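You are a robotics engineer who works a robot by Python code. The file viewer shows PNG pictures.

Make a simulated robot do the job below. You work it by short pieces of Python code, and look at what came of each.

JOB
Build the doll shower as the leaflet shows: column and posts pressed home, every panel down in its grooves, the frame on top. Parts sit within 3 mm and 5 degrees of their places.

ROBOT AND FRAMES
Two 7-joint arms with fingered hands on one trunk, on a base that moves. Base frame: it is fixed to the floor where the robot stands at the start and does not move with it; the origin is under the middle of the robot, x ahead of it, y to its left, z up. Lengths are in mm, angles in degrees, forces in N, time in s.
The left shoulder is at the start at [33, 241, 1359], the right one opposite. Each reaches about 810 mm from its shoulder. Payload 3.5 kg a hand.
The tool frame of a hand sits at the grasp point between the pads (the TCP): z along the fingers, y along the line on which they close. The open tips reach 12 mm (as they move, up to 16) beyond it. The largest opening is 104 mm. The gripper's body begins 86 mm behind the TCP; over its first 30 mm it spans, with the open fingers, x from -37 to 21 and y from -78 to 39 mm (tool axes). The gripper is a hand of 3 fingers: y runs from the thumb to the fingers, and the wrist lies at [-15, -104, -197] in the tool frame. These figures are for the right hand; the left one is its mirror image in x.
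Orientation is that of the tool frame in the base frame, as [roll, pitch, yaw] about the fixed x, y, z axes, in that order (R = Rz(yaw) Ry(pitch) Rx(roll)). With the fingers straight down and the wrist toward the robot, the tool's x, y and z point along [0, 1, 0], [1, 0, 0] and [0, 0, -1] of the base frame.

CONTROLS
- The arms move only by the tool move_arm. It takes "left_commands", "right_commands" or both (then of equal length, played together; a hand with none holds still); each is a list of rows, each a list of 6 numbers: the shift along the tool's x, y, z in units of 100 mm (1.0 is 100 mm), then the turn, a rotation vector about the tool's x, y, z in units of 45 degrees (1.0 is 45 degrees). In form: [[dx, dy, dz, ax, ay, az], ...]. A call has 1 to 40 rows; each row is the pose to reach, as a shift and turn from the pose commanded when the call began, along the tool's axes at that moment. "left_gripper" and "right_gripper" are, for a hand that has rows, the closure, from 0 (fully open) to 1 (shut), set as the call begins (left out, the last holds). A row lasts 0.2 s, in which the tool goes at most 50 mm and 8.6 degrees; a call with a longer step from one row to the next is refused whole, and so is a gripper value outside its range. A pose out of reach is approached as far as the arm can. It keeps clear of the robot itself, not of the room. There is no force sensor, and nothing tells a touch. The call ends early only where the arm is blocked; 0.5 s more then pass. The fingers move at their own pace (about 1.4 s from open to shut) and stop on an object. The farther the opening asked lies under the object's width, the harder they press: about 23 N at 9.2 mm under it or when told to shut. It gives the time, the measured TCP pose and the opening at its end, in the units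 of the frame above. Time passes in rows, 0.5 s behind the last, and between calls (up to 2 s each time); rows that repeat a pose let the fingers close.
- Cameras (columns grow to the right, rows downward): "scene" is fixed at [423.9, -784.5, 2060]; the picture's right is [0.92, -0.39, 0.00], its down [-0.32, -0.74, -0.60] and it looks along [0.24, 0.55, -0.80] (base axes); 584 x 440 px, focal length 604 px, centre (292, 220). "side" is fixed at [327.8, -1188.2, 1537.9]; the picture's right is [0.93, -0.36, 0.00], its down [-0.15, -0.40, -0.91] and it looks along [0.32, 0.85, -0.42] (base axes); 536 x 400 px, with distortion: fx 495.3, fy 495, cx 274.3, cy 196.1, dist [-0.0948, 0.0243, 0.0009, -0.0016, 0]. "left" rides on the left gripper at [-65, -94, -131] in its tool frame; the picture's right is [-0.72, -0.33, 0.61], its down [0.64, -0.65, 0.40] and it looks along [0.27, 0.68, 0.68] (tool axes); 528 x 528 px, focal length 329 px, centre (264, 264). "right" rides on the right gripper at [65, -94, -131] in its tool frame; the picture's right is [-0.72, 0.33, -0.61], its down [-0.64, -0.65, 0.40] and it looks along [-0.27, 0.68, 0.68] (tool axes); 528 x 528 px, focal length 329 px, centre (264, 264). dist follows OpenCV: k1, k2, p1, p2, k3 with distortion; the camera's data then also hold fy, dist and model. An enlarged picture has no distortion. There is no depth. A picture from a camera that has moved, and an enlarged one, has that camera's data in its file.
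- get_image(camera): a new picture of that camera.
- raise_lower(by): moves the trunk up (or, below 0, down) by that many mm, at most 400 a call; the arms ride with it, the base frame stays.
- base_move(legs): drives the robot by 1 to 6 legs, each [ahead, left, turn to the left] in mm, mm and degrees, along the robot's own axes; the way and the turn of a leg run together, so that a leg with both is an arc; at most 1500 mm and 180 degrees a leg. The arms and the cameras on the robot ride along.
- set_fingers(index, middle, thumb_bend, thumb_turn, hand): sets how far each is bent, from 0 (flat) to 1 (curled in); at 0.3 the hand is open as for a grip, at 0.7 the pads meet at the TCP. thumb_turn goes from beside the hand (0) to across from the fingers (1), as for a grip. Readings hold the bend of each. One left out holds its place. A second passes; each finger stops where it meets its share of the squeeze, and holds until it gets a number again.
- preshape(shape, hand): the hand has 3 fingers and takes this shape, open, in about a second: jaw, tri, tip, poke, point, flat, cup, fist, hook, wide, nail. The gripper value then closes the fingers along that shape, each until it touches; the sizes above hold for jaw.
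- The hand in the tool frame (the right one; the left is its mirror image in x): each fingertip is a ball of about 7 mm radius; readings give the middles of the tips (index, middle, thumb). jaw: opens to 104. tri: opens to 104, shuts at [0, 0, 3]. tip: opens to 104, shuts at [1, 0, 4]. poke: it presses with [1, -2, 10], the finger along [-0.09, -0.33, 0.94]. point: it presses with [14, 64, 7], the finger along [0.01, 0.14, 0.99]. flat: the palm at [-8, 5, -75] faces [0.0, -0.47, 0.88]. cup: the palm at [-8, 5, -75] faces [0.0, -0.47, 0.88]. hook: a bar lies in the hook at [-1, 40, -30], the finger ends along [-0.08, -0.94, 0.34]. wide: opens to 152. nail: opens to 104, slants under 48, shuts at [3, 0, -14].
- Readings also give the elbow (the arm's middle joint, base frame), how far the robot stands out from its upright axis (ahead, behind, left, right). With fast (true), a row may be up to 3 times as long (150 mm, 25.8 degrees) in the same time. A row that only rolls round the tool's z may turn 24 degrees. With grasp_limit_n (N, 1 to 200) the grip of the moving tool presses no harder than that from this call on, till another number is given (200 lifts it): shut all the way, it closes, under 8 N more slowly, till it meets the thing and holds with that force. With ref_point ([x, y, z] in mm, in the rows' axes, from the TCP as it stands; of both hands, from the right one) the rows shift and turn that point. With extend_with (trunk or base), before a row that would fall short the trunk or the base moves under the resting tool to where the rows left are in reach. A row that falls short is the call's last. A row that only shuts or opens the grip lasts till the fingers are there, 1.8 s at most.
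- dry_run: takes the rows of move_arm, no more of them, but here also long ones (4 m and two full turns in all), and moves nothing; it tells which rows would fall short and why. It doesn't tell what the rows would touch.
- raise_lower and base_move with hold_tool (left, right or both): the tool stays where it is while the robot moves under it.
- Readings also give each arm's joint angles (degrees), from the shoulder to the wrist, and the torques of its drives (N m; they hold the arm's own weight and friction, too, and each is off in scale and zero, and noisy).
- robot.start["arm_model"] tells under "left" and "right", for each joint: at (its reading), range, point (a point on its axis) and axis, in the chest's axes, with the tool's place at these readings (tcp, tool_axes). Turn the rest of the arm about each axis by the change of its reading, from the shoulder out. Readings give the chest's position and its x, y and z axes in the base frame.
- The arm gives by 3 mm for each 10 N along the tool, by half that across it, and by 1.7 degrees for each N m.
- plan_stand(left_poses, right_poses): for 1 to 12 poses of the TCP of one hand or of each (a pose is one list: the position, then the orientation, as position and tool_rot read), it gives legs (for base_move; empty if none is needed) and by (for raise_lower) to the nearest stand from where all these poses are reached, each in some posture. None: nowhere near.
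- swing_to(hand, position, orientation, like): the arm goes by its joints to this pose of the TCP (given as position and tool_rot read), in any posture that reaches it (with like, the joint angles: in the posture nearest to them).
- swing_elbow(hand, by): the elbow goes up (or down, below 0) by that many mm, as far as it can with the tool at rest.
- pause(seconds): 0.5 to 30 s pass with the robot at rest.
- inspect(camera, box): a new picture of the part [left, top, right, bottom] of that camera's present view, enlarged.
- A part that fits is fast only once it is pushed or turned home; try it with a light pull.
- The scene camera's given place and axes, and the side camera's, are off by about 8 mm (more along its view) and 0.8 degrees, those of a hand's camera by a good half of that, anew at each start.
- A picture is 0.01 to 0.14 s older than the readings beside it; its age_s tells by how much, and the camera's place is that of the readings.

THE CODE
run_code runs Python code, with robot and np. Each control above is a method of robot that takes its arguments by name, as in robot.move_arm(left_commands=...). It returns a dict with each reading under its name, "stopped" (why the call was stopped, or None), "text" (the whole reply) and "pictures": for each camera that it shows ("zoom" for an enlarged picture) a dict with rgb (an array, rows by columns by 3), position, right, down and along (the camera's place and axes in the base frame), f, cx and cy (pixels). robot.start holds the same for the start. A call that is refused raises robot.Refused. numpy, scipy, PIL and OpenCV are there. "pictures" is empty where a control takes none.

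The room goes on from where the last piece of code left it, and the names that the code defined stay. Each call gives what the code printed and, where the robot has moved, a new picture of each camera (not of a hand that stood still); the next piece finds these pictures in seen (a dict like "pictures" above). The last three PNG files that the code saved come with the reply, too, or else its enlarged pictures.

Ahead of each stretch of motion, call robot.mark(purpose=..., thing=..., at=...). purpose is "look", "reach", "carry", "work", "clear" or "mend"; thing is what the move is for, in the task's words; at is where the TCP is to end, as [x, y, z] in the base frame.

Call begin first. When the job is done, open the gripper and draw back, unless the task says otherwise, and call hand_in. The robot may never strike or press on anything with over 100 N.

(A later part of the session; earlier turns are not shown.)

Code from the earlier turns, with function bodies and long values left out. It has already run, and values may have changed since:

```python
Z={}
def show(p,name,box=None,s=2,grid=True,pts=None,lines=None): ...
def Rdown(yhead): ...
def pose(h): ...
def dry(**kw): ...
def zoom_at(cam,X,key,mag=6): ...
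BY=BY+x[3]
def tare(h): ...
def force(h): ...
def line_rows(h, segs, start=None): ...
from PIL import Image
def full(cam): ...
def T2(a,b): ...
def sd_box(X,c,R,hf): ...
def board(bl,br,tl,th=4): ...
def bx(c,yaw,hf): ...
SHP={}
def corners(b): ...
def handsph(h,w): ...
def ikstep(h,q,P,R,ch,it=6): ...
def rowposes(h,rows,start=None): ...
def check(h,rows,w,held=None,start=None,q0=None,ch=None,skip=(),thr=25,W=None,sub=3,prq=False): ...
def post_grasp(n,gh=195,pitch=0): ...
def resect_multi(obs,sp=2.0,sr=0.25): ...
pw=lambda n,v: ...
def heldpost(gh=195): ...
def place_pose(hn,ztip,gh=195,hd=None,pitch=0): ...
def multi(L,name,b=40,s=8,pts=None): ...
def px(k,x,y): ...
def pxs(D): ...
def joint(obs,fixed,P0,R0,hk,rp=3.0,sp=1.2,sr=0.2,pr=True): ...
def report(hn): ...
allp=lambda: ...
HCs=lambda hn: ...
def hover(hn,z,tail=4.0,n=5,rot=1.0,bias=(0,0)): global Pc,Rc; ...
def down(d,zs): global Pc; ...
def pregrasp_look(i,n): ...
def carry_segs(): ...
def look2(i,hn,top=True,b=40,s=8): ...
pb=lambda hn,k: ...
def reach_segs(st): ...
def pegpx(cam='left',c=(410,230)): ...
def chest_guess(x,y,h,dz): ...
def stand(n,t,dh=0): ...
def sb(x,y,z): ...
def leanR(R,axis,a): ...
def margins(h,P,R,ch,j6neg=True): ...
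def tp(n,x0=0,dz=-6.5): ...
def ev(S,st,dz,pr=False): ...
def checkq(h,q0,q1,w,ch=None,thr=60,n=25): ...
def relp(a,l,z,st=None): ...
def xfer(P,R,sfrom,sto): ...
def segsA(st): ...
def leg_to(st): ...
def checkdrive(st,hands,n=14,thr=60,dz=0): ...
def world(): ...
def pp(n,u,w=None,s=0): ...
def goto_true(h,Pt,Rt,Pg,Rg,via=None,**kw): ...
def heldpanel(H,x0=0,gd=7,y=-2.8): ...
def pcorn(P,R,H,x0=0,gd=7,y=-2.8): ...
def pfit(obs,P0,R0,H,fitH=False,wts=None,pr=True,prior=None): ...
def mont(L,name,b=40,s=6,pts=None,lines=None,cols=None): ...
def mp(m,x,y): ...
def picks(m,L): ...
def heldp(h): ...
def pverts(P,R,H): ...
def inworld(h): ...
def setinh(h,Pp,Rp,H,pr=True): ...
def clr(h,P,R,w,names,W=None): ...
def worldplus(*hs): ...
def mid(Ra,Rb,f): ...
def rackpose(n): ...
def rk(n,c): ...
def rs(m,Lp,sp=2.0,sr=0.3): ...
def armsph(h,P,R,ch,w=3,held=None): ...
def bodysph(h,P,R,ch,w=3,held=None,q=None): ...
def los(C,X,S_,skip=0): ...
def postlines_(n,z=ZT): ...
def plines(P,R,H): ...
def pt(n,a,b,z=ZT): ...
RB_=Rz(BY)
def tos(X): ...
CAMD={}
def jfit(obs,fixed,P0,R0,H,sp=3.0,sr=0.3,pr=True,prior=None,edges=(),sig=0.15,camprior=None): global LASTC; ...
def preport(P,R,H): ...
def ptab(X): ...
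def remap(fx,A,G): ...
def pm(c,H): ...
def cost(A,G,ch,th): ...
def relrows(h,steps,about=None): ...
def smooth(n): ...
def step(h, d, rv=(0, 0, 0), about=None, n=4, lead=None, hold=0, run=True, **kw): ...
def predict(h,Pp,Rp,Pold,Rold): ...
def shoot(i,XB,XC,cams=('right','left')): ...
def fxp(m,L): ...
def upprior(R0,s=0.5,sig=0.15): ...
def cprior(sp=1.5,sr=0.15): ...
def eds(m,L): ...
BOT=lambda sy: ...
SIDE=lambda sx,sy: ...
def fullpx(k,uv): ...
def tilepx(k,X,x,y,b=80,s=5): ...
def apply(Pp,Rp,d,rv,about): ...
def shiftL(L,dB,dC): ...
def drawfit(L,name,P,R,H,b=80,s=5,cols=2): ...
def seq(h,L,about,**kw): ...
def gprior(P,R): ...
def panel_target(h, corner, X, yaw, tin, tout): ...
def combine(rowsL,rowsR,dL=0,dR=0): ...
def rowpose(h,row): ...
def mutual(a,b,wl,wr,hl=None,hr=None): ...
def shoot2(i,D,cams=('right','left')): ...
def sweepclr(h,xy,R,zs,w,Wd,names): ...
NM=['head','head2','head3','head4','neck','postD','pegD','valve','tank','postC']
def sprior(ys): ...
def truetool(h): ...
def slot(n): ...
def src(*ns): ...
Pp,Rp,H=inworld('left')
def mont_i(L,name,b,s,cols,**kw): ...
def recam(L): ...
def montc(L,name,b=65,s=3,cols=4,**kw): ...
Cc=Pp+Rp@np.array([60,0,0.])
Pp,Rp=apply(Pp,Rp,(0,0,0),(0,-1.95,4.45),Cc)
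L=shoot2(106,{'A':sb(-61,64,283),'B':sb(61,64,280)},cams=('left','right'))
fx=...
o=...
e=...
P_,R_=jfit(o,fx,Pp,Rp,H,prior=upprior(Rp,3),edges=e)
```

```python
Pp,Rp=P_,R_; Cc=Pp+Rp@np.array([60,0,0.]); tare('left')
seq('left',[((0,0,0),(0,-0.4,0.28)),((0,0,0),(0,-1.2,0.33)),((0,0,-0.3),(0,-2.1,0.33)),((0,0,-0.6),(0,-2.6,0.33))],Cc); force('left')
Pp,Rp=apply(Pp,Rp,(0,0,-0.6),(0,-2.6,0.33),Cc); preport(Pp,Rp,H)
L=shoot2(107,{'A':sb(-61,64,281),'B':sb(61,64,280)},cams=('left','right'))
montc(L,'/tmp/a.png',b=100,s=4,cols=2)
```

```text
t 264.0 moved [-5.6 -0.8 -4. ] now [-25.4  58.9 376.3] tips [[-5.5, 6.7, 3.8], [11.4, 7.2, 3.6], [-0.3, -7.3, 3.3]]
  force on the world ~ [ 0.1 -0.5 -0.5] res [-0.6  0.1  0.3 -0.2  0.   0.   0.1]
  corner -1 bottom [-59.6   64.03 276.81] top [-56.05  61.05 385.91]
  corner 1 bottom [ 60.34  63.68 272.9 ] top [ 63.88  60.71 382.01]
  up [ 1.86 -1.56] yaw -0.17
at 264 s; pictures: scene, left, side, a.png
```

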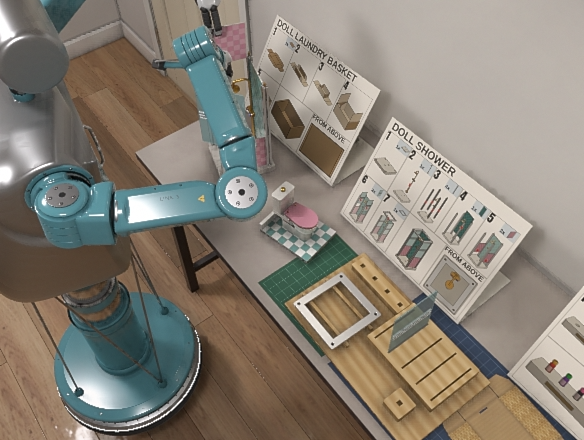

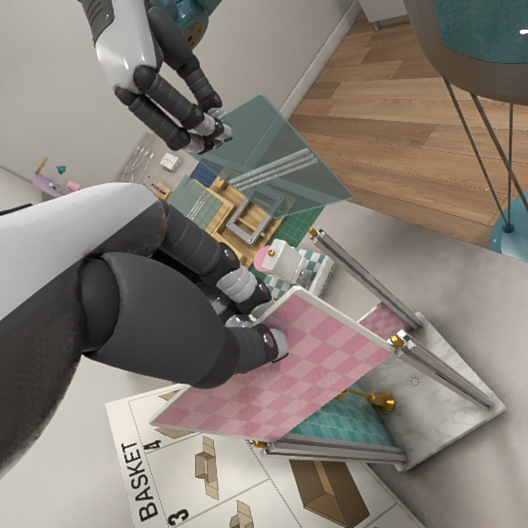

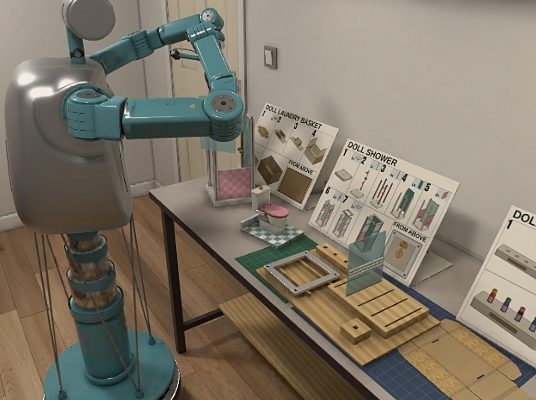

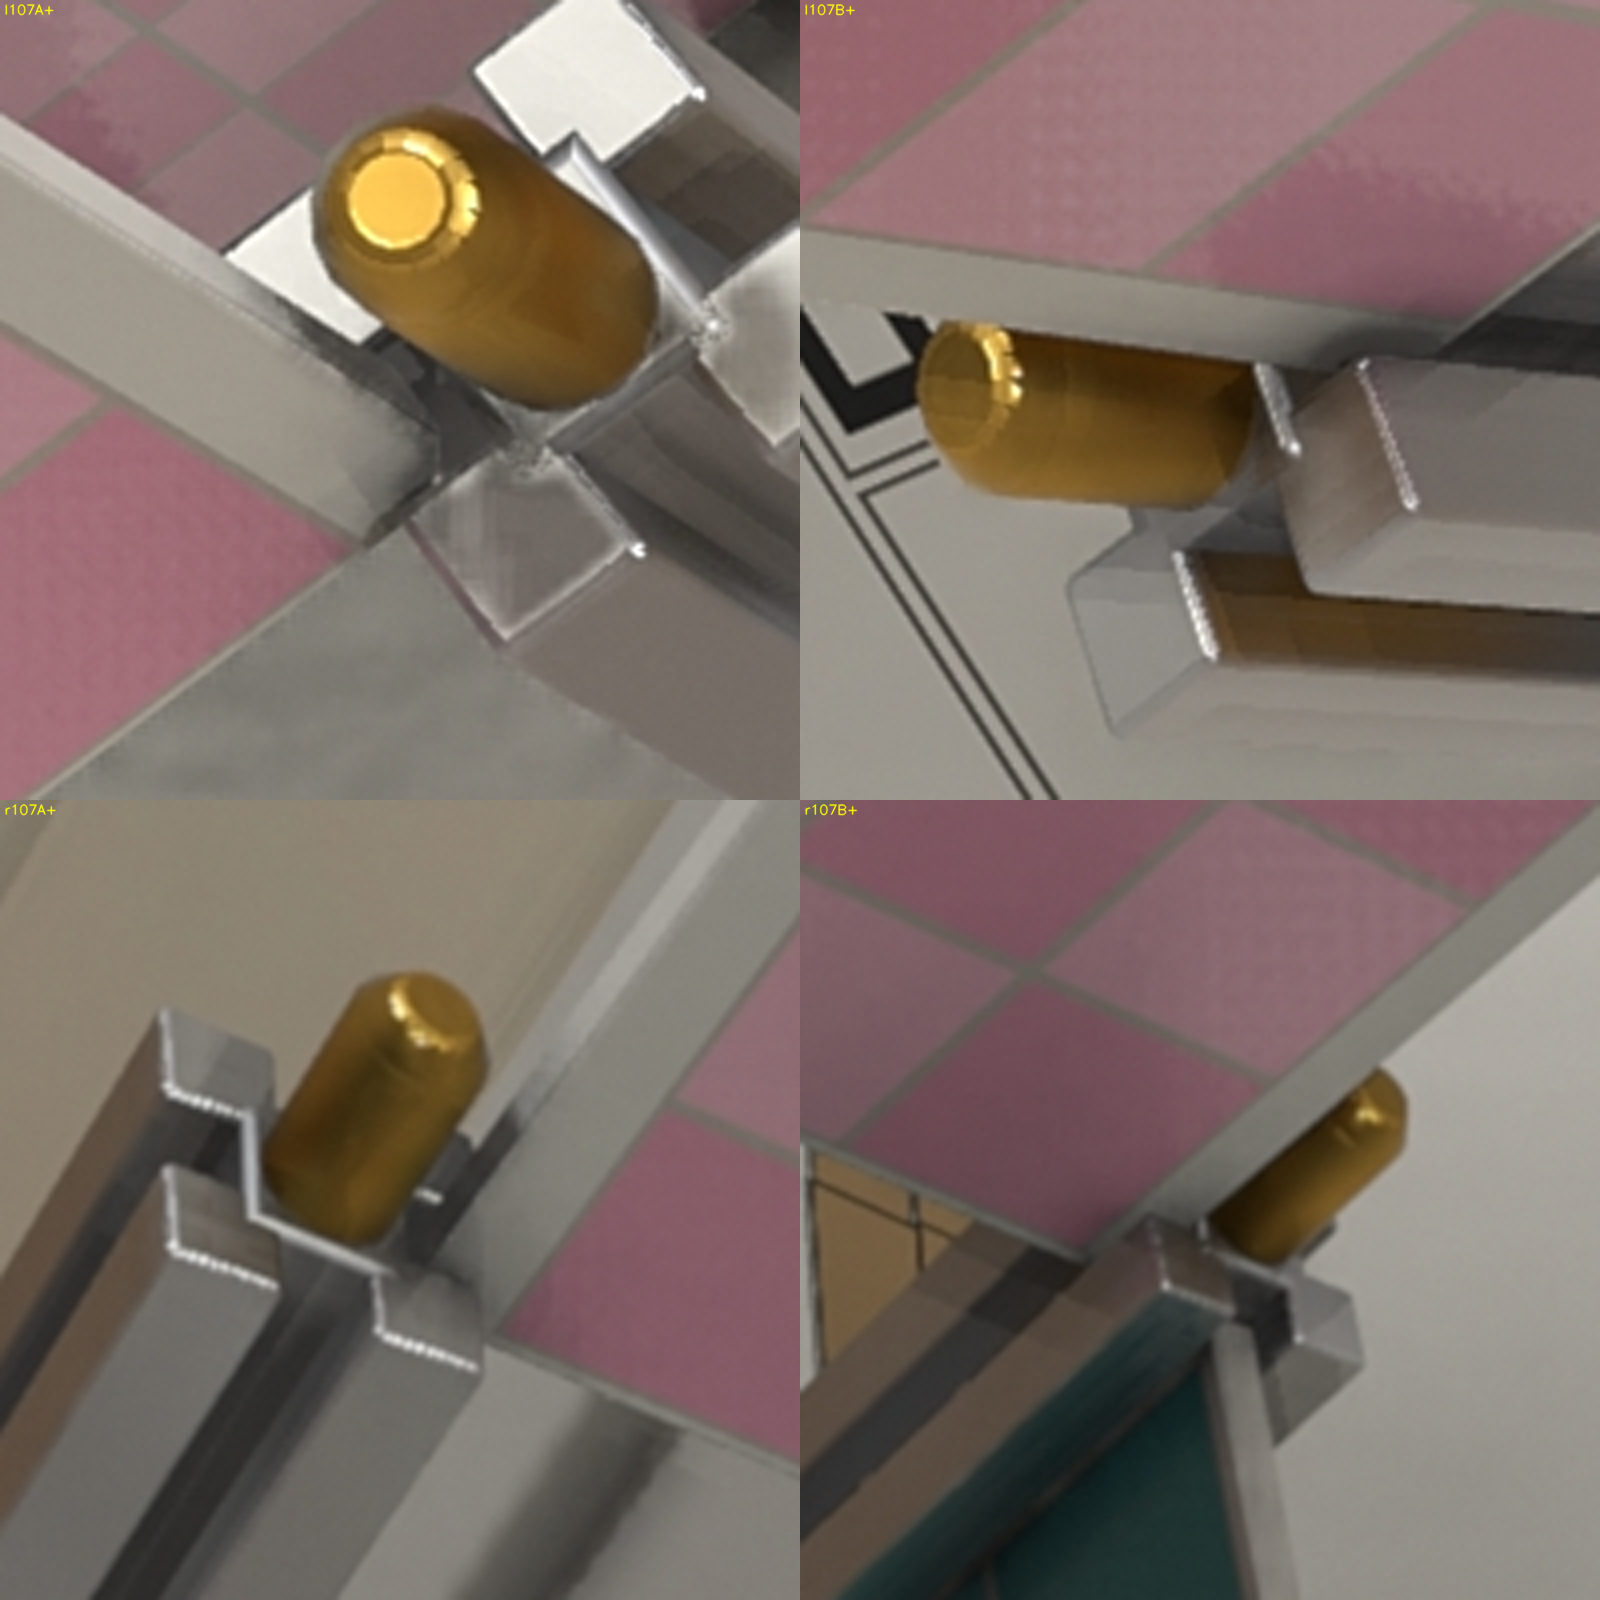

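```python
fx=fxp('a',[('A',-2,-7,469,70),('A',-7,-2,708,95),('A',-2,7,778,449),('A',2,7,648,549),('A',7,7,508,642),('A',7,2,405,517),('A',7,-7,220,256),
('B',-7,2,1362,358),('B',-7,7,1418,510),('B',-2,7,1309,592),('B',2,7,1216,660),('B',7,2,1066,585),('B',7,7,1116,740),
('A',-7,7,161,1008),('A',-7,2,163,1090),('A',-7,-2,164,1165),('A',-7,-7,168,1252),('A',-2,-7,279,1290),('A',2,-7,377,1335),('A',7,-7,481,1371),
('B',7,-7,1363,1365),('B',-7,-7,1162,1293),('B',-7,-2,1150,1218)])
o=picks('a',[((-1,1,'b','s'),436,425),((-1,1,'b','e'),437,484)])
e=eds('a',[(SIDE(1,1),880,307),(SIDE(1,1),1250,364),(BOT(1),1470,325),(BOT(1),1590,235),(BOT(1),35,795),(BOT(1),370,549),(BOT(-1),810,1147),(BOT(-1),1060,1262),(BOT(-1),790,1472),(BOT(-1),500,1346),(SIDE(1,-1),1590,884),(SIDE(1,-1),1390,1058),(SIDE(-1,1),10,163),(SIDE(-1,-1),10,122),(SIDE(-1,1),715,812),(SIDE(-1,1),500,1100)])
P_,R_=jfit(o,fx,Pp,Rp,H,prior=upprior(Rp,3),edges=e); preport(P_,R_,H)
Pt,Rt=truetool('left'); print('true tcp',np.round(tos(Pt),1),'axes',np.round(np.degrees(RB_.T@Rt),1))
pin=Pt+Rt@np.array([0,0.5,3.5]); print('pinch',np.round(tos(pin),1),'in panel',np.round(R_.T@(pin-P_),1))
```

```text
panel res [[0.5, 0.1], [-0.3, 0.2]]
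fixed rms 0.12 [(21, [-0.0, -0.3])] edges [ 0.28  0.03 -0.   -0.02 -0.16 -0.31 -0.2   0.1   0.06  0.05 -0.15 -0.11 -0.15 -0.15  0.18 -0.12]
 cam left [-0.54  2.51 -1.52 -0.13 -0.12 -0.17]
 cam right [-1.43  1.32 -1.87  0.13 -0.16  0.02]
  corner -1 bottom [-59.68  63.76 277.33] top [-56.92  59.61 386.42]
  corner 1 bottom [ 60.28  63.68 274.3 ] top [ 63.04  59.53 383.38]
  up [ 1.45 -2.18] yaw -0.04
true tcp [-26.1  60.9 375.2] axes [[ 57.3  -1.5   1.4]
 [ -1.4 -57.2  -2.5]
 [  1.4   2.5 -57.2]]
pinch [-26.1  60.3 371.7] in panel [-28.8   0.2  95.2]
at 264 s; pictures: none, as the robot has not moved
```

```python
Wd=world(); print(NM)
Pp,Rp=P_,R_
for rv in [(0,0,0),(-3.5,2.9,0),(-3.5,1.5,0),(-5,2.9,0)]:
    Pn,Rn=apply(Pt,Rt,(-2.4,3.7,0),rv,pin); xy=tos(Pn)[:2]
    print(rv,np.round(xy,1),sweepclr('left',xy,Rn,np.arange(380,98,-4),2,Wd,[n for n in Wd if n in('postA','postB','pegA','pegB','head','neck','rod','green','tap','valve','column') or n in NM]))
print(list(Wd))
```

```text
['head', 'head2', 'head3', 'head4', 'neck', 'postD', 'pegD', 'valve', 'tank', 'postC']
(0, 0, 0) [-28.5  64.6] {'rod': (50.1, 'palm', np.int64(172)), 'valve': (37.6, 'finger', np.int64(116)), 'neck': (21.6, 'finger', np.int64(232)), 'head': (6.7, 'finger', np.int64(216)), 'head2': (11.2, 'finger', np.int64(216)), 'postA': (4.7, 'palm', np.int64(172)), 'pegA': (8.8, 'palm', np.int64(192)), 'postB': (48.6, 'palm', np.int64(168)), 'pegB': (53.0, 'palm', np.int64(184)), 'postC': (106.0, 'finger', np.int64(248)), 'postD': (84.8, 'finger', np.int64(248)), 'pegD': (90.0, 'finger', np.int64(216)), 'green': (55.1, 'palm', np.int64(168)), 'tank': (266.7, 'finger', np.int64(104))}
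(-3.5, 2.9, 0) [-28.3  64.8] {'rod': (50.9, 'palm', np.int64(168)), 'valve': (35.7, 'finger', np.int64(100)), 'neck': (22.6, 'finger', np.int64(232)), 'head': (8.3, 'finger', np.int64(212)), 'head2': (11.5, 'finger', np.int64(216)), 'postA': (9.8, 'palm', np.int64(184)), 'pegA': (13.8, 'palm', np.int64(196)), 'postB': (43.7, 'palm', np.int64(176)), 'pegB': (48.2, 'palm', np.int64(188)), 'postC': (106.5, 'finger', np.int64(248)), 'postD': (87.6, 'finger', np.int64(248)), 'pegD': (92.9, 'finger', np.int64(260)), 'green': (50.5, 'palm', np.int64(180)), 'tank': (268.3, 'finger', np.int64(100))}
(-3.5, 1.5, 0) [-28.4  64.8] {'rod': (52.5, 'palm', np.int64(172)), 'valve': (37.0, 'finger', np.int64(112)), 'neck': (23.0, 'finger', np.int64(232)), 'head': (8.5, 'finger', np.int64(212)), 'head2': (12.1, 'finger', np.int64(212)), 'postA': (7.4, 'palm', np.int64(184)), 'pegA': (11.4, 'palm', np.int64(196)), 'postB': (46.4, 'palm', np.int64(176)), 'pegB': (50.8, 'palm', np.int64(188)), 'postC': (107.1, 'finger', np.int64(248)), 'postD': (87.2, 'finger', np.int64(244)), 'pegD': (92.5, 'finger', np.int64(256)), 'green': (53.0, 'palm', np.int64(176)), 'tank': (268.5, 'finger', np.int64(100))}
(-5, 2.9, 0) [-28.3  64.9] {'rod': (52.8, 'palm', np.int64(172)), 'valve': (36.2, 'finger', np.int64(104)), 'neck': (23.4, 'finger', np.int64(232)), 'head': (9.3, 'finger', np.int64(212)), 'head2': (12.2, 'finger', np.int64(212)), 'postA': (9.7, 'palm', np.int64(188)), 'pegA': (13.8, 'palm', np.int64(196)), 'postB': (44.0, 'palm', np.int64(172)), 'pegB': (48.6, 'palm', np.int64(192)), 'postC': (107.2, 'finger', np.int64(244)), 'postD': (88.5, 'finger', np.int64(248)), 'pegD': (93.8, 'finger', np.int64(256)), 'green': (50.9, 'palm', np.int64(180)), 'tank': (269.2, 'finger', np.int64(100))}
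['table', 'plate', 'rod', 'sleeve', 'valve', 'neck', 'head', 'head2', 'postA', 'pegA', 'postB', 'pegB', 'postC', 'pegC', 'postD', 'pegD', 'green', 'pinkR', 'tray', 'tank', 'bowl', 'tiles', 'lfS', 'lfL', 'glass1', 'lf3', 'polish']
at 264 s; pictures: none, as the robot has not moved
```

```python
tare('left'); P,R=pose('left'); pin=P+R@np.array([0,0.5,3.5])
S2=[]
for dz,f,g in [(-2,0.15,0.05),(-5,0.5,0.2),(-9,0.85,0.45),(-15,1,0.7),(-24,1,0.9),(-37,1,1),(-50,1,1)]:
    S2.append(((-2.4*f,3.7*f,dz),(-3.5*g,2.9*g,0)))
seq('left',S2,pin); force('left')
Pn=sb(0,64,225.8); Rn=RB_
L=shoot2(108,{'A':sb(-61,64,281),'B':sb(61,64,280),'t':Pn+Rn@[-60,0,H],'u':Pn+Rn@[60,0,H]},cams=('left','right'))
montc(L,'/tmp/a.png',b=100,s=2,cols=4)
```

```text
t 265.9 moved [ -1.5   2.5 -49.4] now [-26.9  61.4 326.9] tips [[-5.0, 6.0, 4.4], [11.4, 7.2, 3.6], [-0.3, -7.3, 3.3]]
  force on the world ~ [-0.9  0.4  0.1] res [ 0.2  0.2 -0.2  0.1  0.   0.  -0. ]
at 266 s; pictures: scene, left, side, a.png
```

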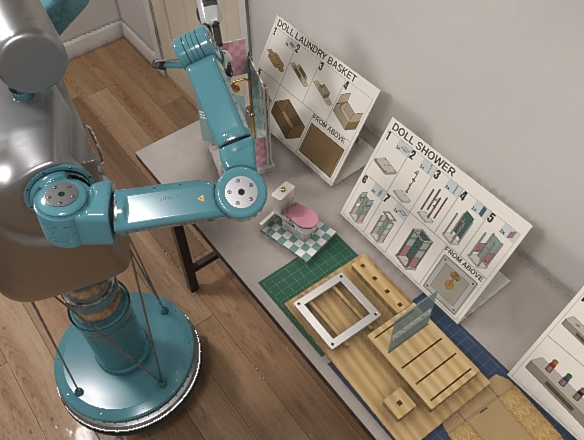

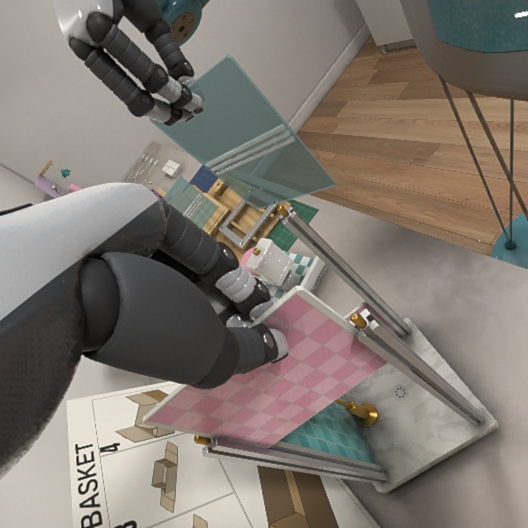

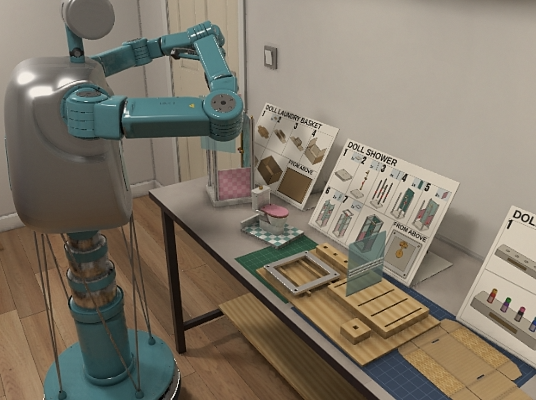

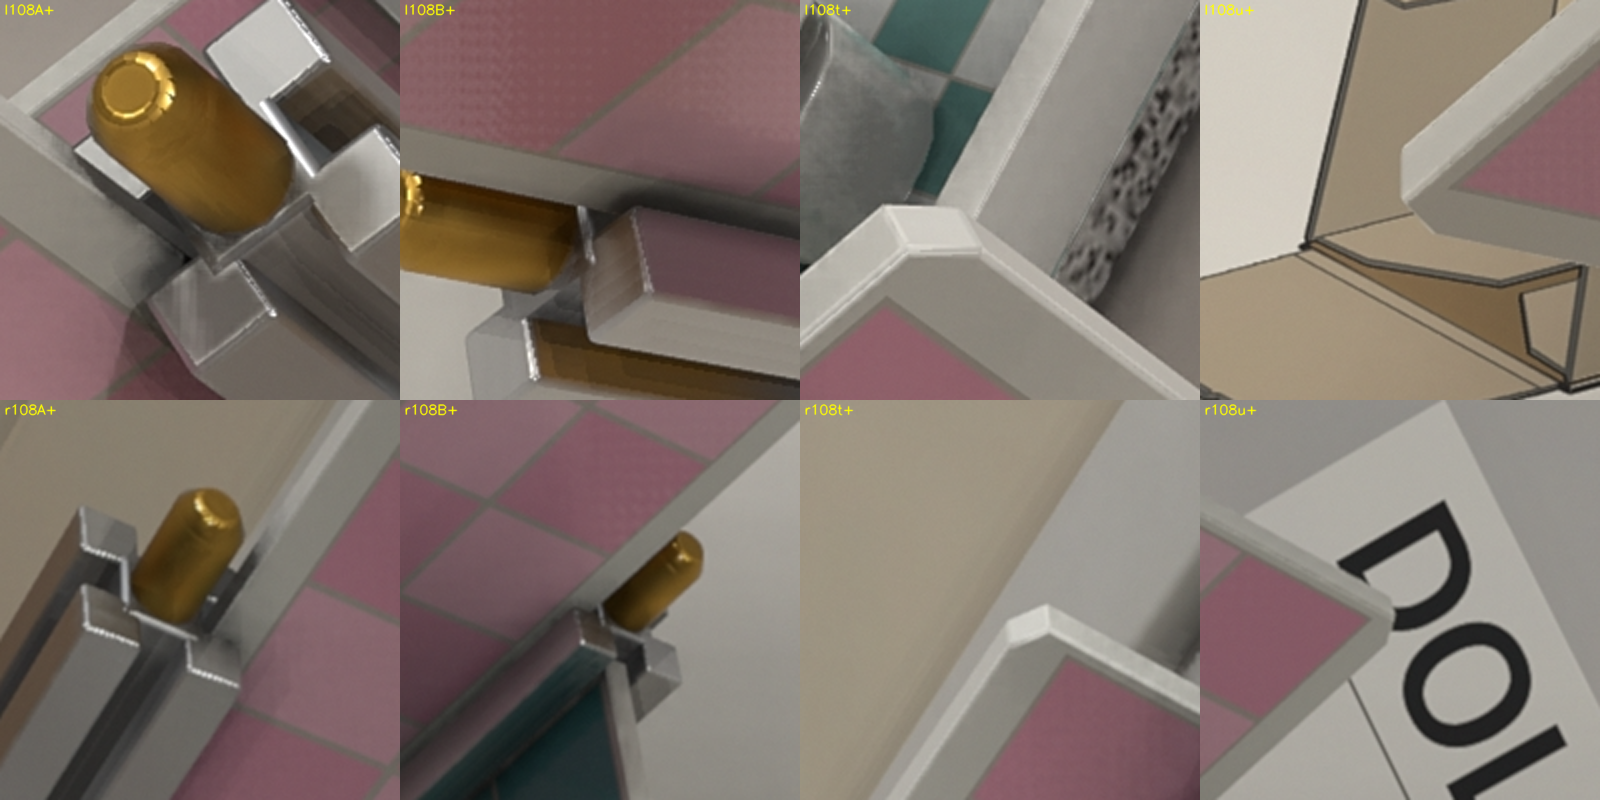

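```python
fx=fxp('a',[('A',-2,-7,204,50),('A',-7,-2,331,59),('A',-7,2,378,125),('A',-2,7,353,254),('A',2,7,278,315),('A',7,7,197,366),('A',7,2,145,298),('A',7,-7,74,149),
('B',-7,2,637,207),('B',-7,7,651,293),('B',-2,7,590,341),('B',2,7,538,381),('B',7,2,466,337),
('A',-7,7,80,505),('A',-7,2,81,545),('A',-7,-2,82,585),('A',-7,-7,84,627),('A',-2,-7,139,646),('A',2,-7,188,668),('A',7,-7,240,687),
('B',7,-7,681,682),('B',-7,-7,580,646),('B',-7,-2,574,609)])
o=picks('a',[((-1,-1,'t','e'),883,205),((-1,-1,'t','s'),959,207),((-1,1,'t','e'),907,250),((-1,1,'t','s'),984,252),((1,-1,'t','e'),1402,150),((1,1,'t','e'),1402,201),((1,1,'t','s'),1437,234),
((-1,1,'t','e'),1047,603),((-1,1,'t','s'),1007,621),((-1,-1,'t','e'),1050,632),((-1,-1,'t','s'),1008,647),((1,1,'t','e'),1391,600),((1,-1,'t','s'),1388,642)])
P_,R_=jfit(o,fx,Pn,Rn,H,prior=upprior(Rn,2),camprior=cprior(2,0.2)); preport(P_,R_,H)
Pt,Rt=truetool('left'); print('true tcp',np.round(tos(Pt),1),'axes',np.round(np.degrees(RB_.T@Rt),1))
pn=Pt+Rt@np.array([0,0.5,3.5]); print('pinch',np.round(tos(pn),1),'in panel',np.round(R_.T@(pn-P_),1))
print(sweepclr('left',tos(Pt)[:2],Rt,np.arange(326,98,-4),2,Wd,['postA','pegA','head','head2','neck','valve']))
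rows=relrows('left',[(np.array([0,0,-z]),np.zeros(3)) for z in np.linspace(20,226,11)]); check('left',rows,2,None,thr=12,W=worldplus('right'),prq=True); dry(left=rows)
```

```text
panel res [[0.2, 0.3], [-0.1, -0.2], [0.1, 0.1], [-0.2, -0.4], [0.4, 0.1], [0.4, 0.1], [-1.0, -0.0], [-0.2, 0.6], [0.1, -0.3], [-0.3, 0.1], [0.2, -0.6], [-0.4, 0.1], [0.4, 0.1]]
fixed rms 0.17 [(7, [-0.6, 0.5])] edges []
 cam left [-0.74  3.5  -1.98 -0.3   0.08 -0.24]
 cam right [-2.61  2.38 -3.53  0.22 -0.37 -0.18]
  corner -1 bottom [-60.29  64.16 226.41] top [-58.8   63.14 335.59]
  corner 1 bottom [ 59.7   64.26 224.77] top [ 61.19  63.24 333.96]
  up [ 0.78 -0.53] yaw 0.05
true tcp [-28.4  64.  325.5] axes [[ 57.3  -1.3  -1.3]
 [ -1.4 -57.   -6. ]
 [ -1.2   6.  -57. ]]
pinch [-28.5  63.1 322.1] in panel [-29.5  -0.2  96.1]
{'postA': (9.3, 'palm', np.int64(182)), 'pegA': (13.4, 'palm', np.int64(198)), 'head': (7.5, 'finger', np.int64(214)), 'head2': (11.0, 'finger', np.int64(214)), 'neck': (21.8, 'finger', np.int64(230)), 'valve': (35.7, 'finger', np.int64(102))}
    3 [ 722.  443. 1066.] [ 96.  48. -86.  79. 129. -78. -70.] el [ 491.  667. 1235.] err 0.0
    6 [ 722.  443. 1004.] [ 89.  48. -88.  78. 128. -73. -75.] el [ 491.  666. 1210.] err 0.0
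    9 [722. 443. 943.] [ 83.  46. -89.  75. 127. -69. -81.] el [ 493.  658. 1183.] err 0.0
    11 [722. 443. 901.] [ 79.  44. -90.  71. 126. -66. -85.] el [ 496.  650. 1164.] err 0.0
check 11 rows: head/finger 5@6, head2/finger 8@6, postA/palm 11@8 | q end [ 79.  44. -90.  71. 126. -66. -85.] err 0.0
dry: every row is in reach
left fingertips at the last pose, as now bent (base frame): [[716.0, 436.0, 897.0], [732.0, 435.0, 897.0], [722.0, 450.0, 896.0]]
at 266 s; pictures: scene, side
```

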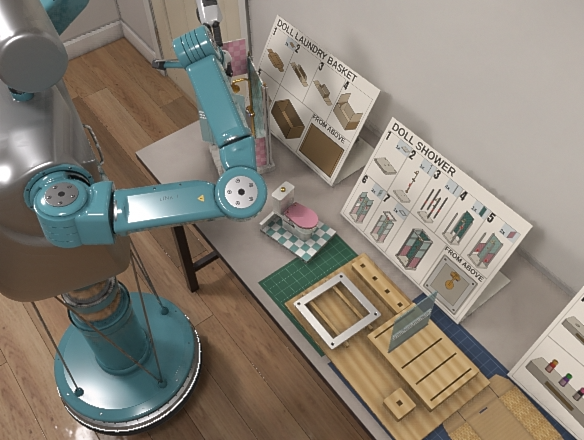

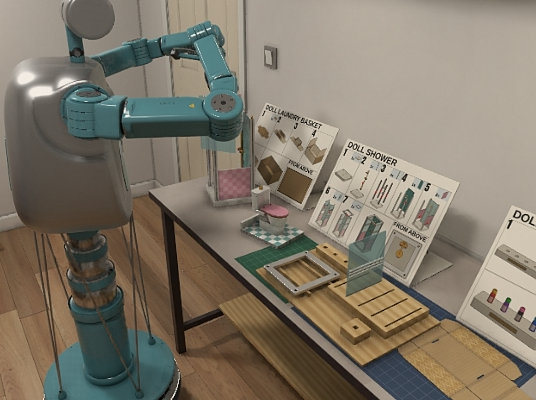

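```python
tare('left'); z0=(0,0,0); P,R=pose('left'); pin=P+R@np.array([0,0.5,3.5])
seq('left',[((-0.2,0.4,-7),z0),((-0.5,0.9,-21),z0),((-0.6,1.1,-38),z0),((-0.6,1.1,-55),z0),((-0.6,1.1,-72),z0),((-0.6,1.1,-88),z0),((-0.6,1.1,-102),z0),((-0.6,1.1,-110),z0)],pin); F=force('left')
Z['r109']=full('right'); zoom_at('right',sb(-15,40,240),'r109h',3)
show(Z['r109h'],'/tmp/a.png',s=1.5)
```

```text
t 267.9 moved [  -1.7    1.5 -110. ] now [-28.6  62.9 216.9] tips [[-5.0, 6.0, 4.4], [11.4, 7.2, 3.6], [0.1, -5.4, 3.3]]
  force on the world ~ [-1.5  1.9  2.1] res [-0.1  0.4  0.1  0.4 -0.1  0.1 -0. ]
at 268 s; pictures: scene, left, side, a.png
```

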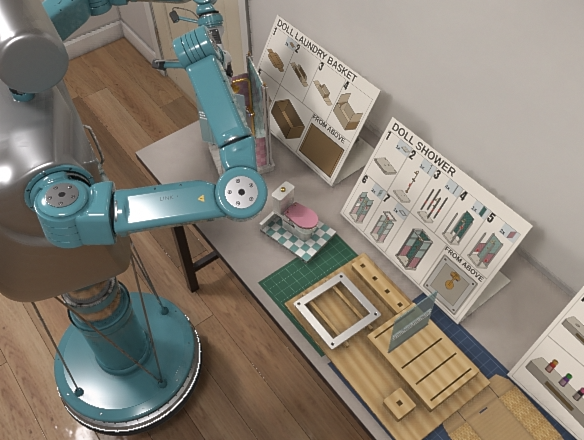

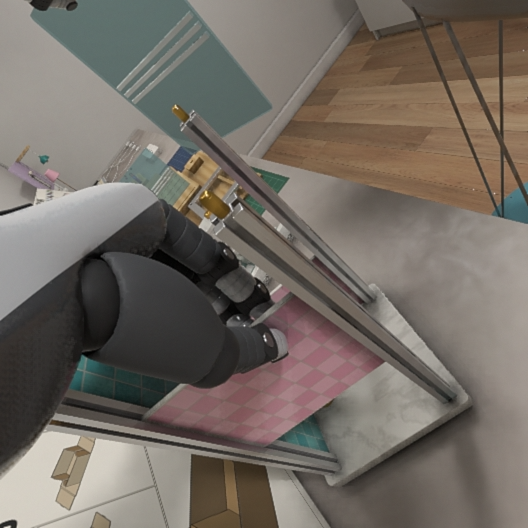

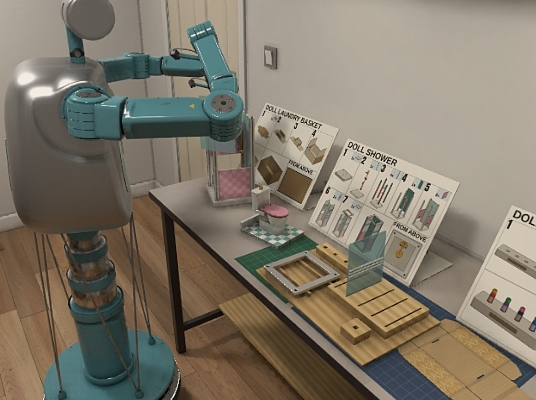

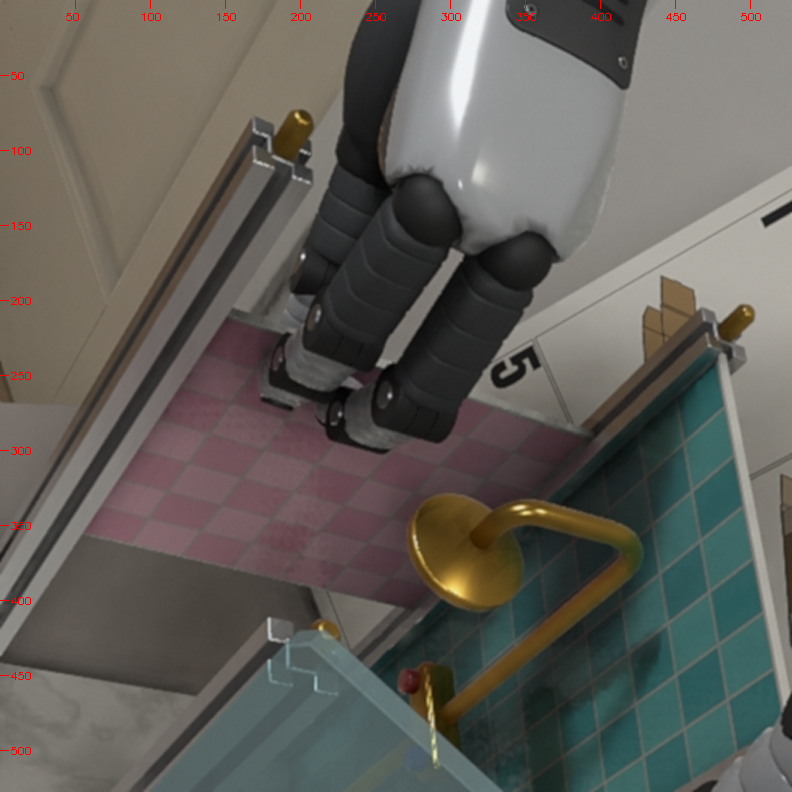

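```python
tare('left')
seq('left',[((0,0,-7),z0),((0.1,0,-21),z0),((0.1,0,-38),z0),((0.2,0,-55),z0),((0.2,0,-72),z0),((0.2,0,-87),z0),((0.2,0,-98),z0),((0.2,0,-106),z0),((0.2,0,-110),z0)],pin); F=force('left')
zoom_at('left',sb(-40,66,2),'l110f'); zoom_at('left',sb(50,66,2),'l110g'); zoom_at('right',sb(-40,62,2),'r110f')
Image.fromarray(np.hstack([show(Z[k],None,s=1,grid=False) for k in('l110f','l110g','r110f')])).save('/tmp/a.png')
```

```text
t 270.3 moved [  -0.7   -0.1 -110.9] now [-29.3  62.8 106. ] tips [[-5.4, 6.1, 4.0], [11.4, 7.2, 3.6], [-0.2, -7.0, 2.9]]
  force on the world ~ [-1.2 -1.5 -0.7] res [-0.   1.2 -0.3  0.6  0.1  0.2 -0. ]
at 270 s; pictures: scene, left, side, a.png
```

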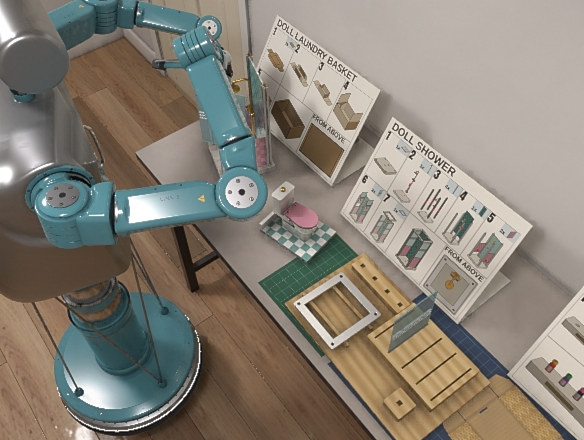

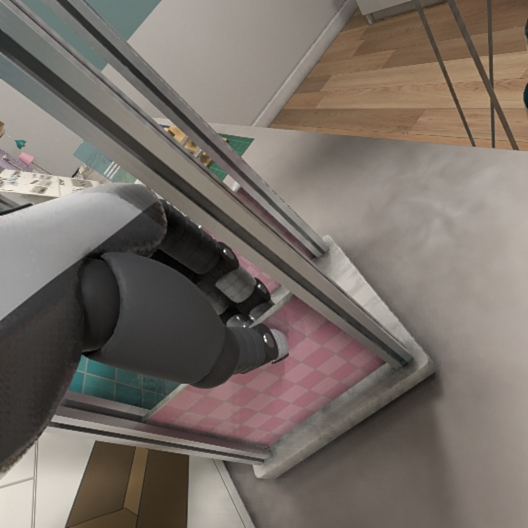

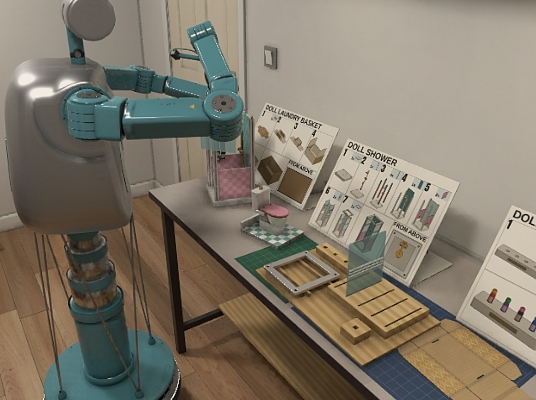

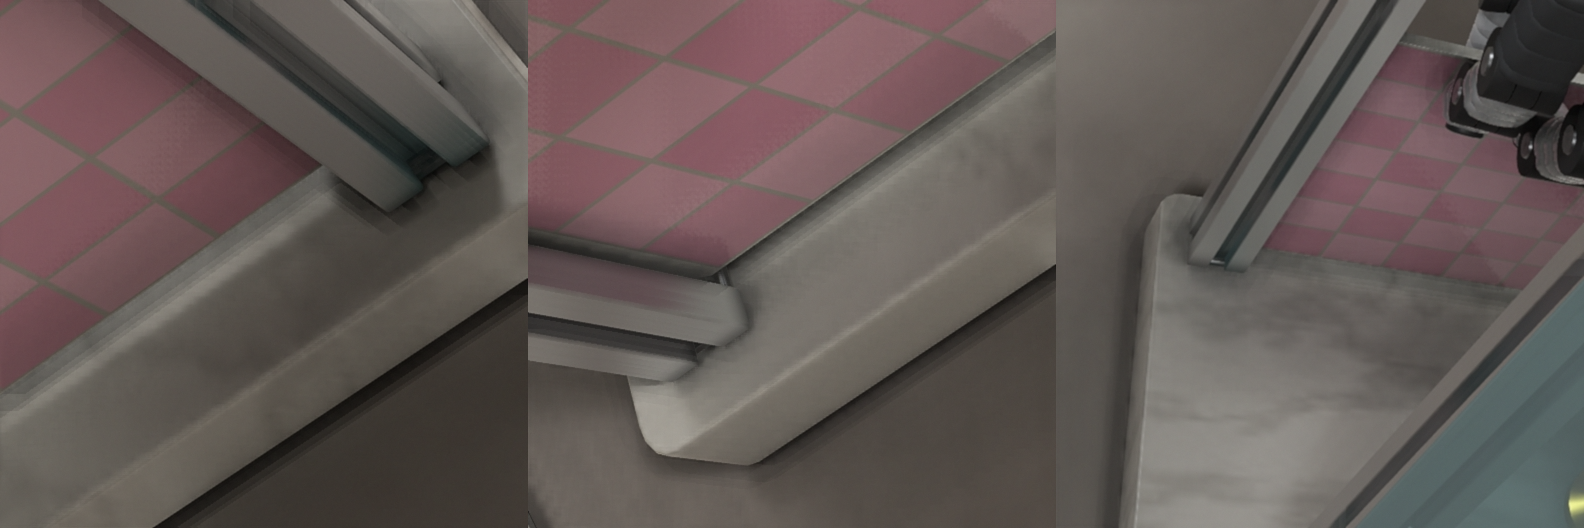

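```python
tare('left')
robot.mark(purpose='work',thing='second pink side panel',at=[float(v) for v in np.round(sb(-28,64,100))])
seq('left',[((0,0,-2.6),z0),((0,0,-5.2),z0),((0,0,-6.8),z0)],pin); F=force('left')
zoom_at('left',sb(-40,66,2),'l111f'); zoom_at('left',sb(50,66,2),'l111g'); zoom_at('right',sb(-40,62,2),'r111f')
Image.fromarray(np.hstack([show(Z[k],None,s=1,grid=False) for k in('l111f','l111g','r111f')])).save('/tmp/a.png')
```

```text
t 271.1 moved [ 0.4  0.8 -5.1] now [-28.8  63.6 100.9] tips [[-5.4, 6.1, 4.0], [11.4, 7.2, 3.6], [-0.2, -7.0, 2.9]]
  force on the world ~ [ 1.5  0.6 -3.5] res [-0.2 -0.2  0.3 -0.1 -0.  -0.1 -0.1]
at 271 s; pictures: scene, left, side, a.png
```

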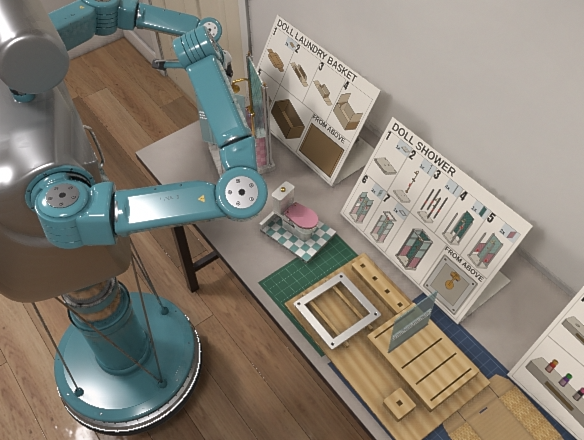

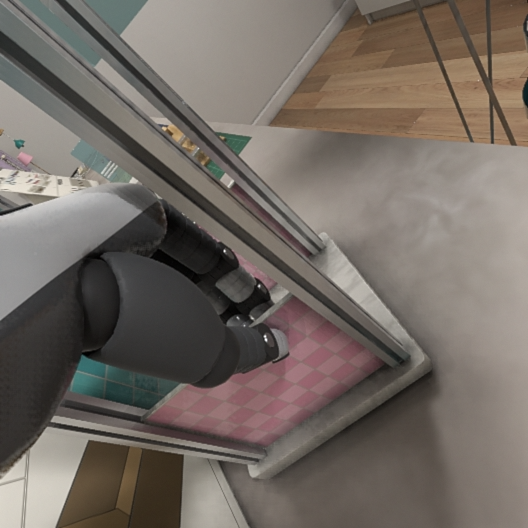

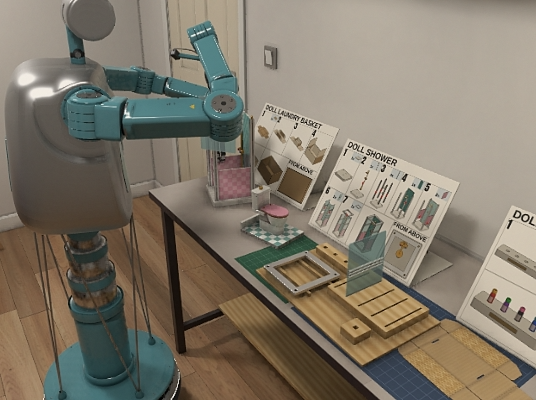

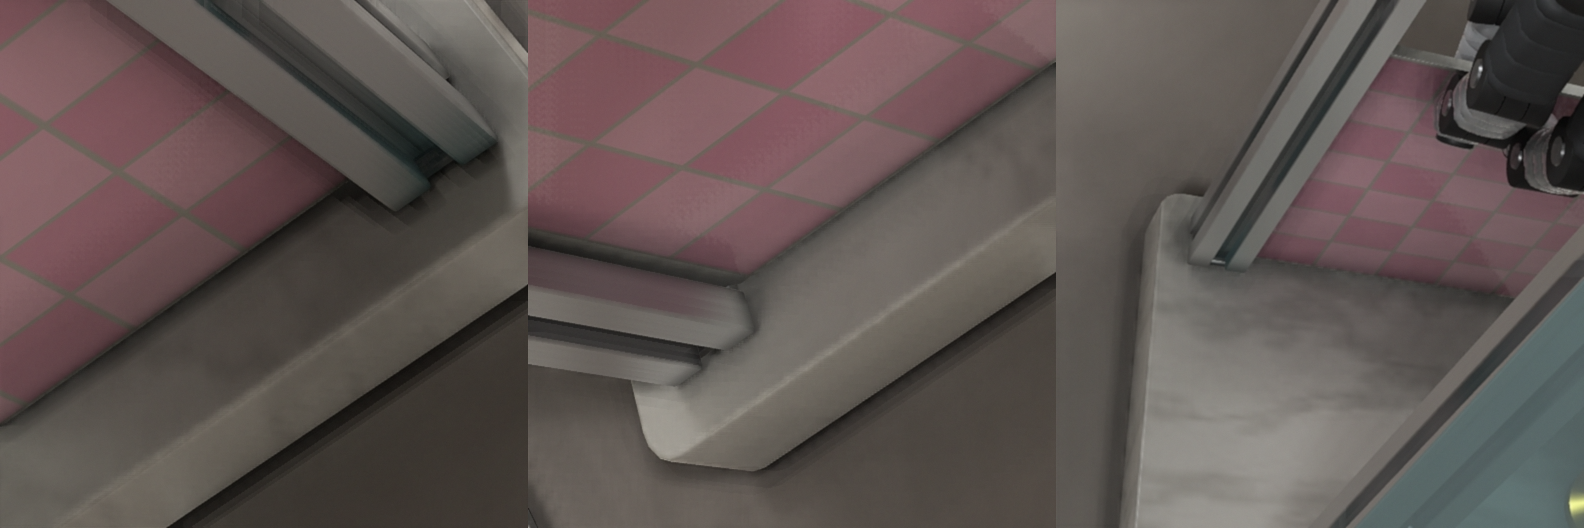

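```python
SHP['pinkL']=((0,64,54.6),0,109.2)
Pg_,Rg_,Hg=inworld('right')
L=shoot2(112,{'tf':Pg_+Rg_@[60,0,Hg],'bf':Pg_+Rg_@[60,0,0],'bb':Pg_+Rg_@[-60,0,0],'tb':Pg_+Rg_@[-60,0,Hg]},cams=('right',))
mont(L,'/tmp/a.png',b=100,s=2,cols=4,pts=pverts(Pg_,Rg_,Hg))
```

```text
at 271 s; pictures: a.png
```

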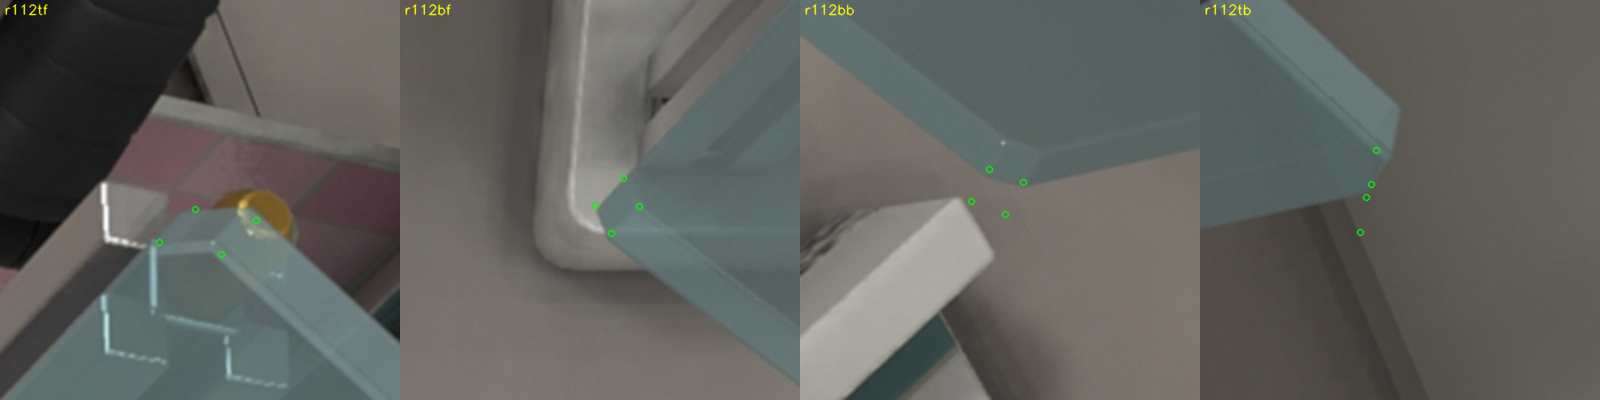

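```python
oR=picks('a',[((1,-1,'t','e'),248,207),((1,-1,'t','s'),181,211),((1,1,'t','e'),215,245),((1,1,'t','s'),146,250),((1,1,'b','s'),596,207),((1,1,'b','e'),607,236),((-1,1,'b','e'),986,174),((-1,1,'b','s'),1023,186),((-1,-1,'t','e'),1401,108),((-1,1,'t','e'),1391,156),((-1,1,'t','s'),1367,192)])
P_,R_,H_=pfit(oR,Pg_,Rg_,Hg); setinh('right',P_,R_,Hg); preport(P_,R_,Hg)
# true = read + camera offset found in the last joint fit
dR_=np.array(CAMD['right']); Ptr,Rtr=truetool('right'); offR=Ptr-pose('right')[0]; print('right true-read',np.round(RB_.T@offR,1))
PtR,RtR,PpG,RpG=panel_target('right',-1,sb(51.5,-68.5,302),185,-4.6,0); preport(PpG,RpG,Hg); print(np.round(tos(PtR),1))
PtR=PtR-offR
PR0,RR0=pose('right'); PL0,RL0=pose('left')
rowsR=line_rows('right',[([(PR0+[0,0,75]+RB_@np.array([10,8,0]),mid(RR0,RtR,0.4)),(PtR+RB_@np.array([-4,-42,14]),mid(RR0,RtR,0.9)),(PtR,RtR)],dict(v=22,w=5,blend=18))])
PwL,RwL=sb(-60,130,360),Rdown(BY-55)
wps=[(PL0+[0,0,28],RL0),(PL0+RB_@np.array([1,45,38.]),RL0),(PL0+RB_@np.array([0,85,70.]),mid(RL0,RwL,0.05)),(sb(-45,150,250),mid(RL0,RwL,0.5)),(PwL,RwL)]
rowsL=line_rows('left',[(wps[:1],dict(v=15)),(wps[1:],dict(v=32,blend=15))]); print(len(rowsL),len(rowsR))
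check('left',rowsL,14,None,thr=20,prq=True); check('right',rowsR,2,heldp('right'),thr=25,prq=True)
a,b=combine(rowsL,rowsR,0,4); mutual(a,b,14,2,None,heldp('right')); dry(left=a,right=b)
```

```text
res [[-0.02, 0.35], [0.16, -0.26], [-0.08, 0.21], [0.16, -0.44], [-0.37, 0.04], [0.1, -0.07], [0.31, -0.03], [0.08, 0.04], [-0.42, 0.09], [-0.41, 0.08], [0.5, -0.01]] H 167.0
in tool: bottom [ -0.89  -7.79 156.98] top [-0.88 -0.81 -9.87] rot [ 2.39  0.08 -3.74]
  corner -1 bottom [ -22.16 -205.77  219.17] top [ -18.69 -200.75  386.06]
  corner 1 bottom [-116.07 -131.07  218.88] top [-112.6  -126.05  385.77]
  up [1.19 1.72] yaw 141.5
right true-read [-1.8  2.4 -2.7]
  corner -1 bottom [ 51.5 -68.5 302. ] top [ 64.84 -67.33 468.46]
  corner 1 bottom [-67.66 -78.93 311.62] top [-54.32 -77.76 478.09]
  up [4.58 0.4 ] yaw -175.0
[  3.4 -71.5 463.6]
15 13
    3 [720. 445. 926.] [ 82.  46. -89.  74. 127. -67. -82.] el [ 492.  659. 1174.] err 0.0
    6 [724. 496. 946.] [ 83.  49. -88.  69. 129. -74. -87.] el [ 482.  671. 1184.] err 0.0
    9 [ 716.  531. 1018.] [ 91.  59. -87.  79. 127. -74. -72.] el [ 446.  703. 1218.] err 0.0
    12 [ 701.  523. 1107.] [104.  66. -87.  94. 120. -72. -44.] el [ 415.  720. 1252.] err 0.0
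    15 [ 693.  513. 1160.] [111.  66. -86.  98. 116. -74. -28.] el [ 409.  721. 1272.] err 0.0
check 15 rows: pinkL/finger 3@1, postA/finger 7@5, postA/palm 9@1, pinkL/thumb 9@1 | q end [111.  66. -86.  98. 116. -74. -28.] err 0.0
    3 [ 674.  226. 1212.] [ 94.  20. -52. 104.  82. -92.  24.] el [ 605.  -96. 1239.] err 0.0
    6 [ 693.  237. 1257.] [ 99.  14. -48.  86.  90. -94.   3.] el [ 608.  -66. 1264.] err 0.0
    9 [ 730.  261. 1275.] [104.   4. -48.  59.  95. -97. -22.] el [ 605.  -13. 1293.] err 0.0
    12 [ 745.  301. 1268.] [110.  -8. -49.  34.  97. -97. -39.] el [ 588.   48. 1320.] err 0.0
    13 [ 746.  306. 1267.] [111.  -9. -49.  31.  97. -97. -41.] el [ 585.   54. 1323.] err 0.0
check 13 rows: pegC/held 16@13 | q end [111.  -9. -49.  31.  97. -97. -41.] err 0.0
gap between arms [175, 174, 172, 178, 195, 221, 243, 252, 249, 242, 231, 218, 197, 177, 158, 147, 143]
dry: every row is in reach
left fingertips at the last pose, as now bent (base frame): [[695.0, 505.0, 1155.0], [709.0, 512.0, 1154.0], [693.0, 519.0, 1156.0]]
right fingertips at the last pose, as now bent (base frame): [[740.0, 312.0, 1264.0], [756.0, 312.0, 1262.0], [747.0, 298.0, 1263.0]]
at 271 s; pictures: scene, side
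```

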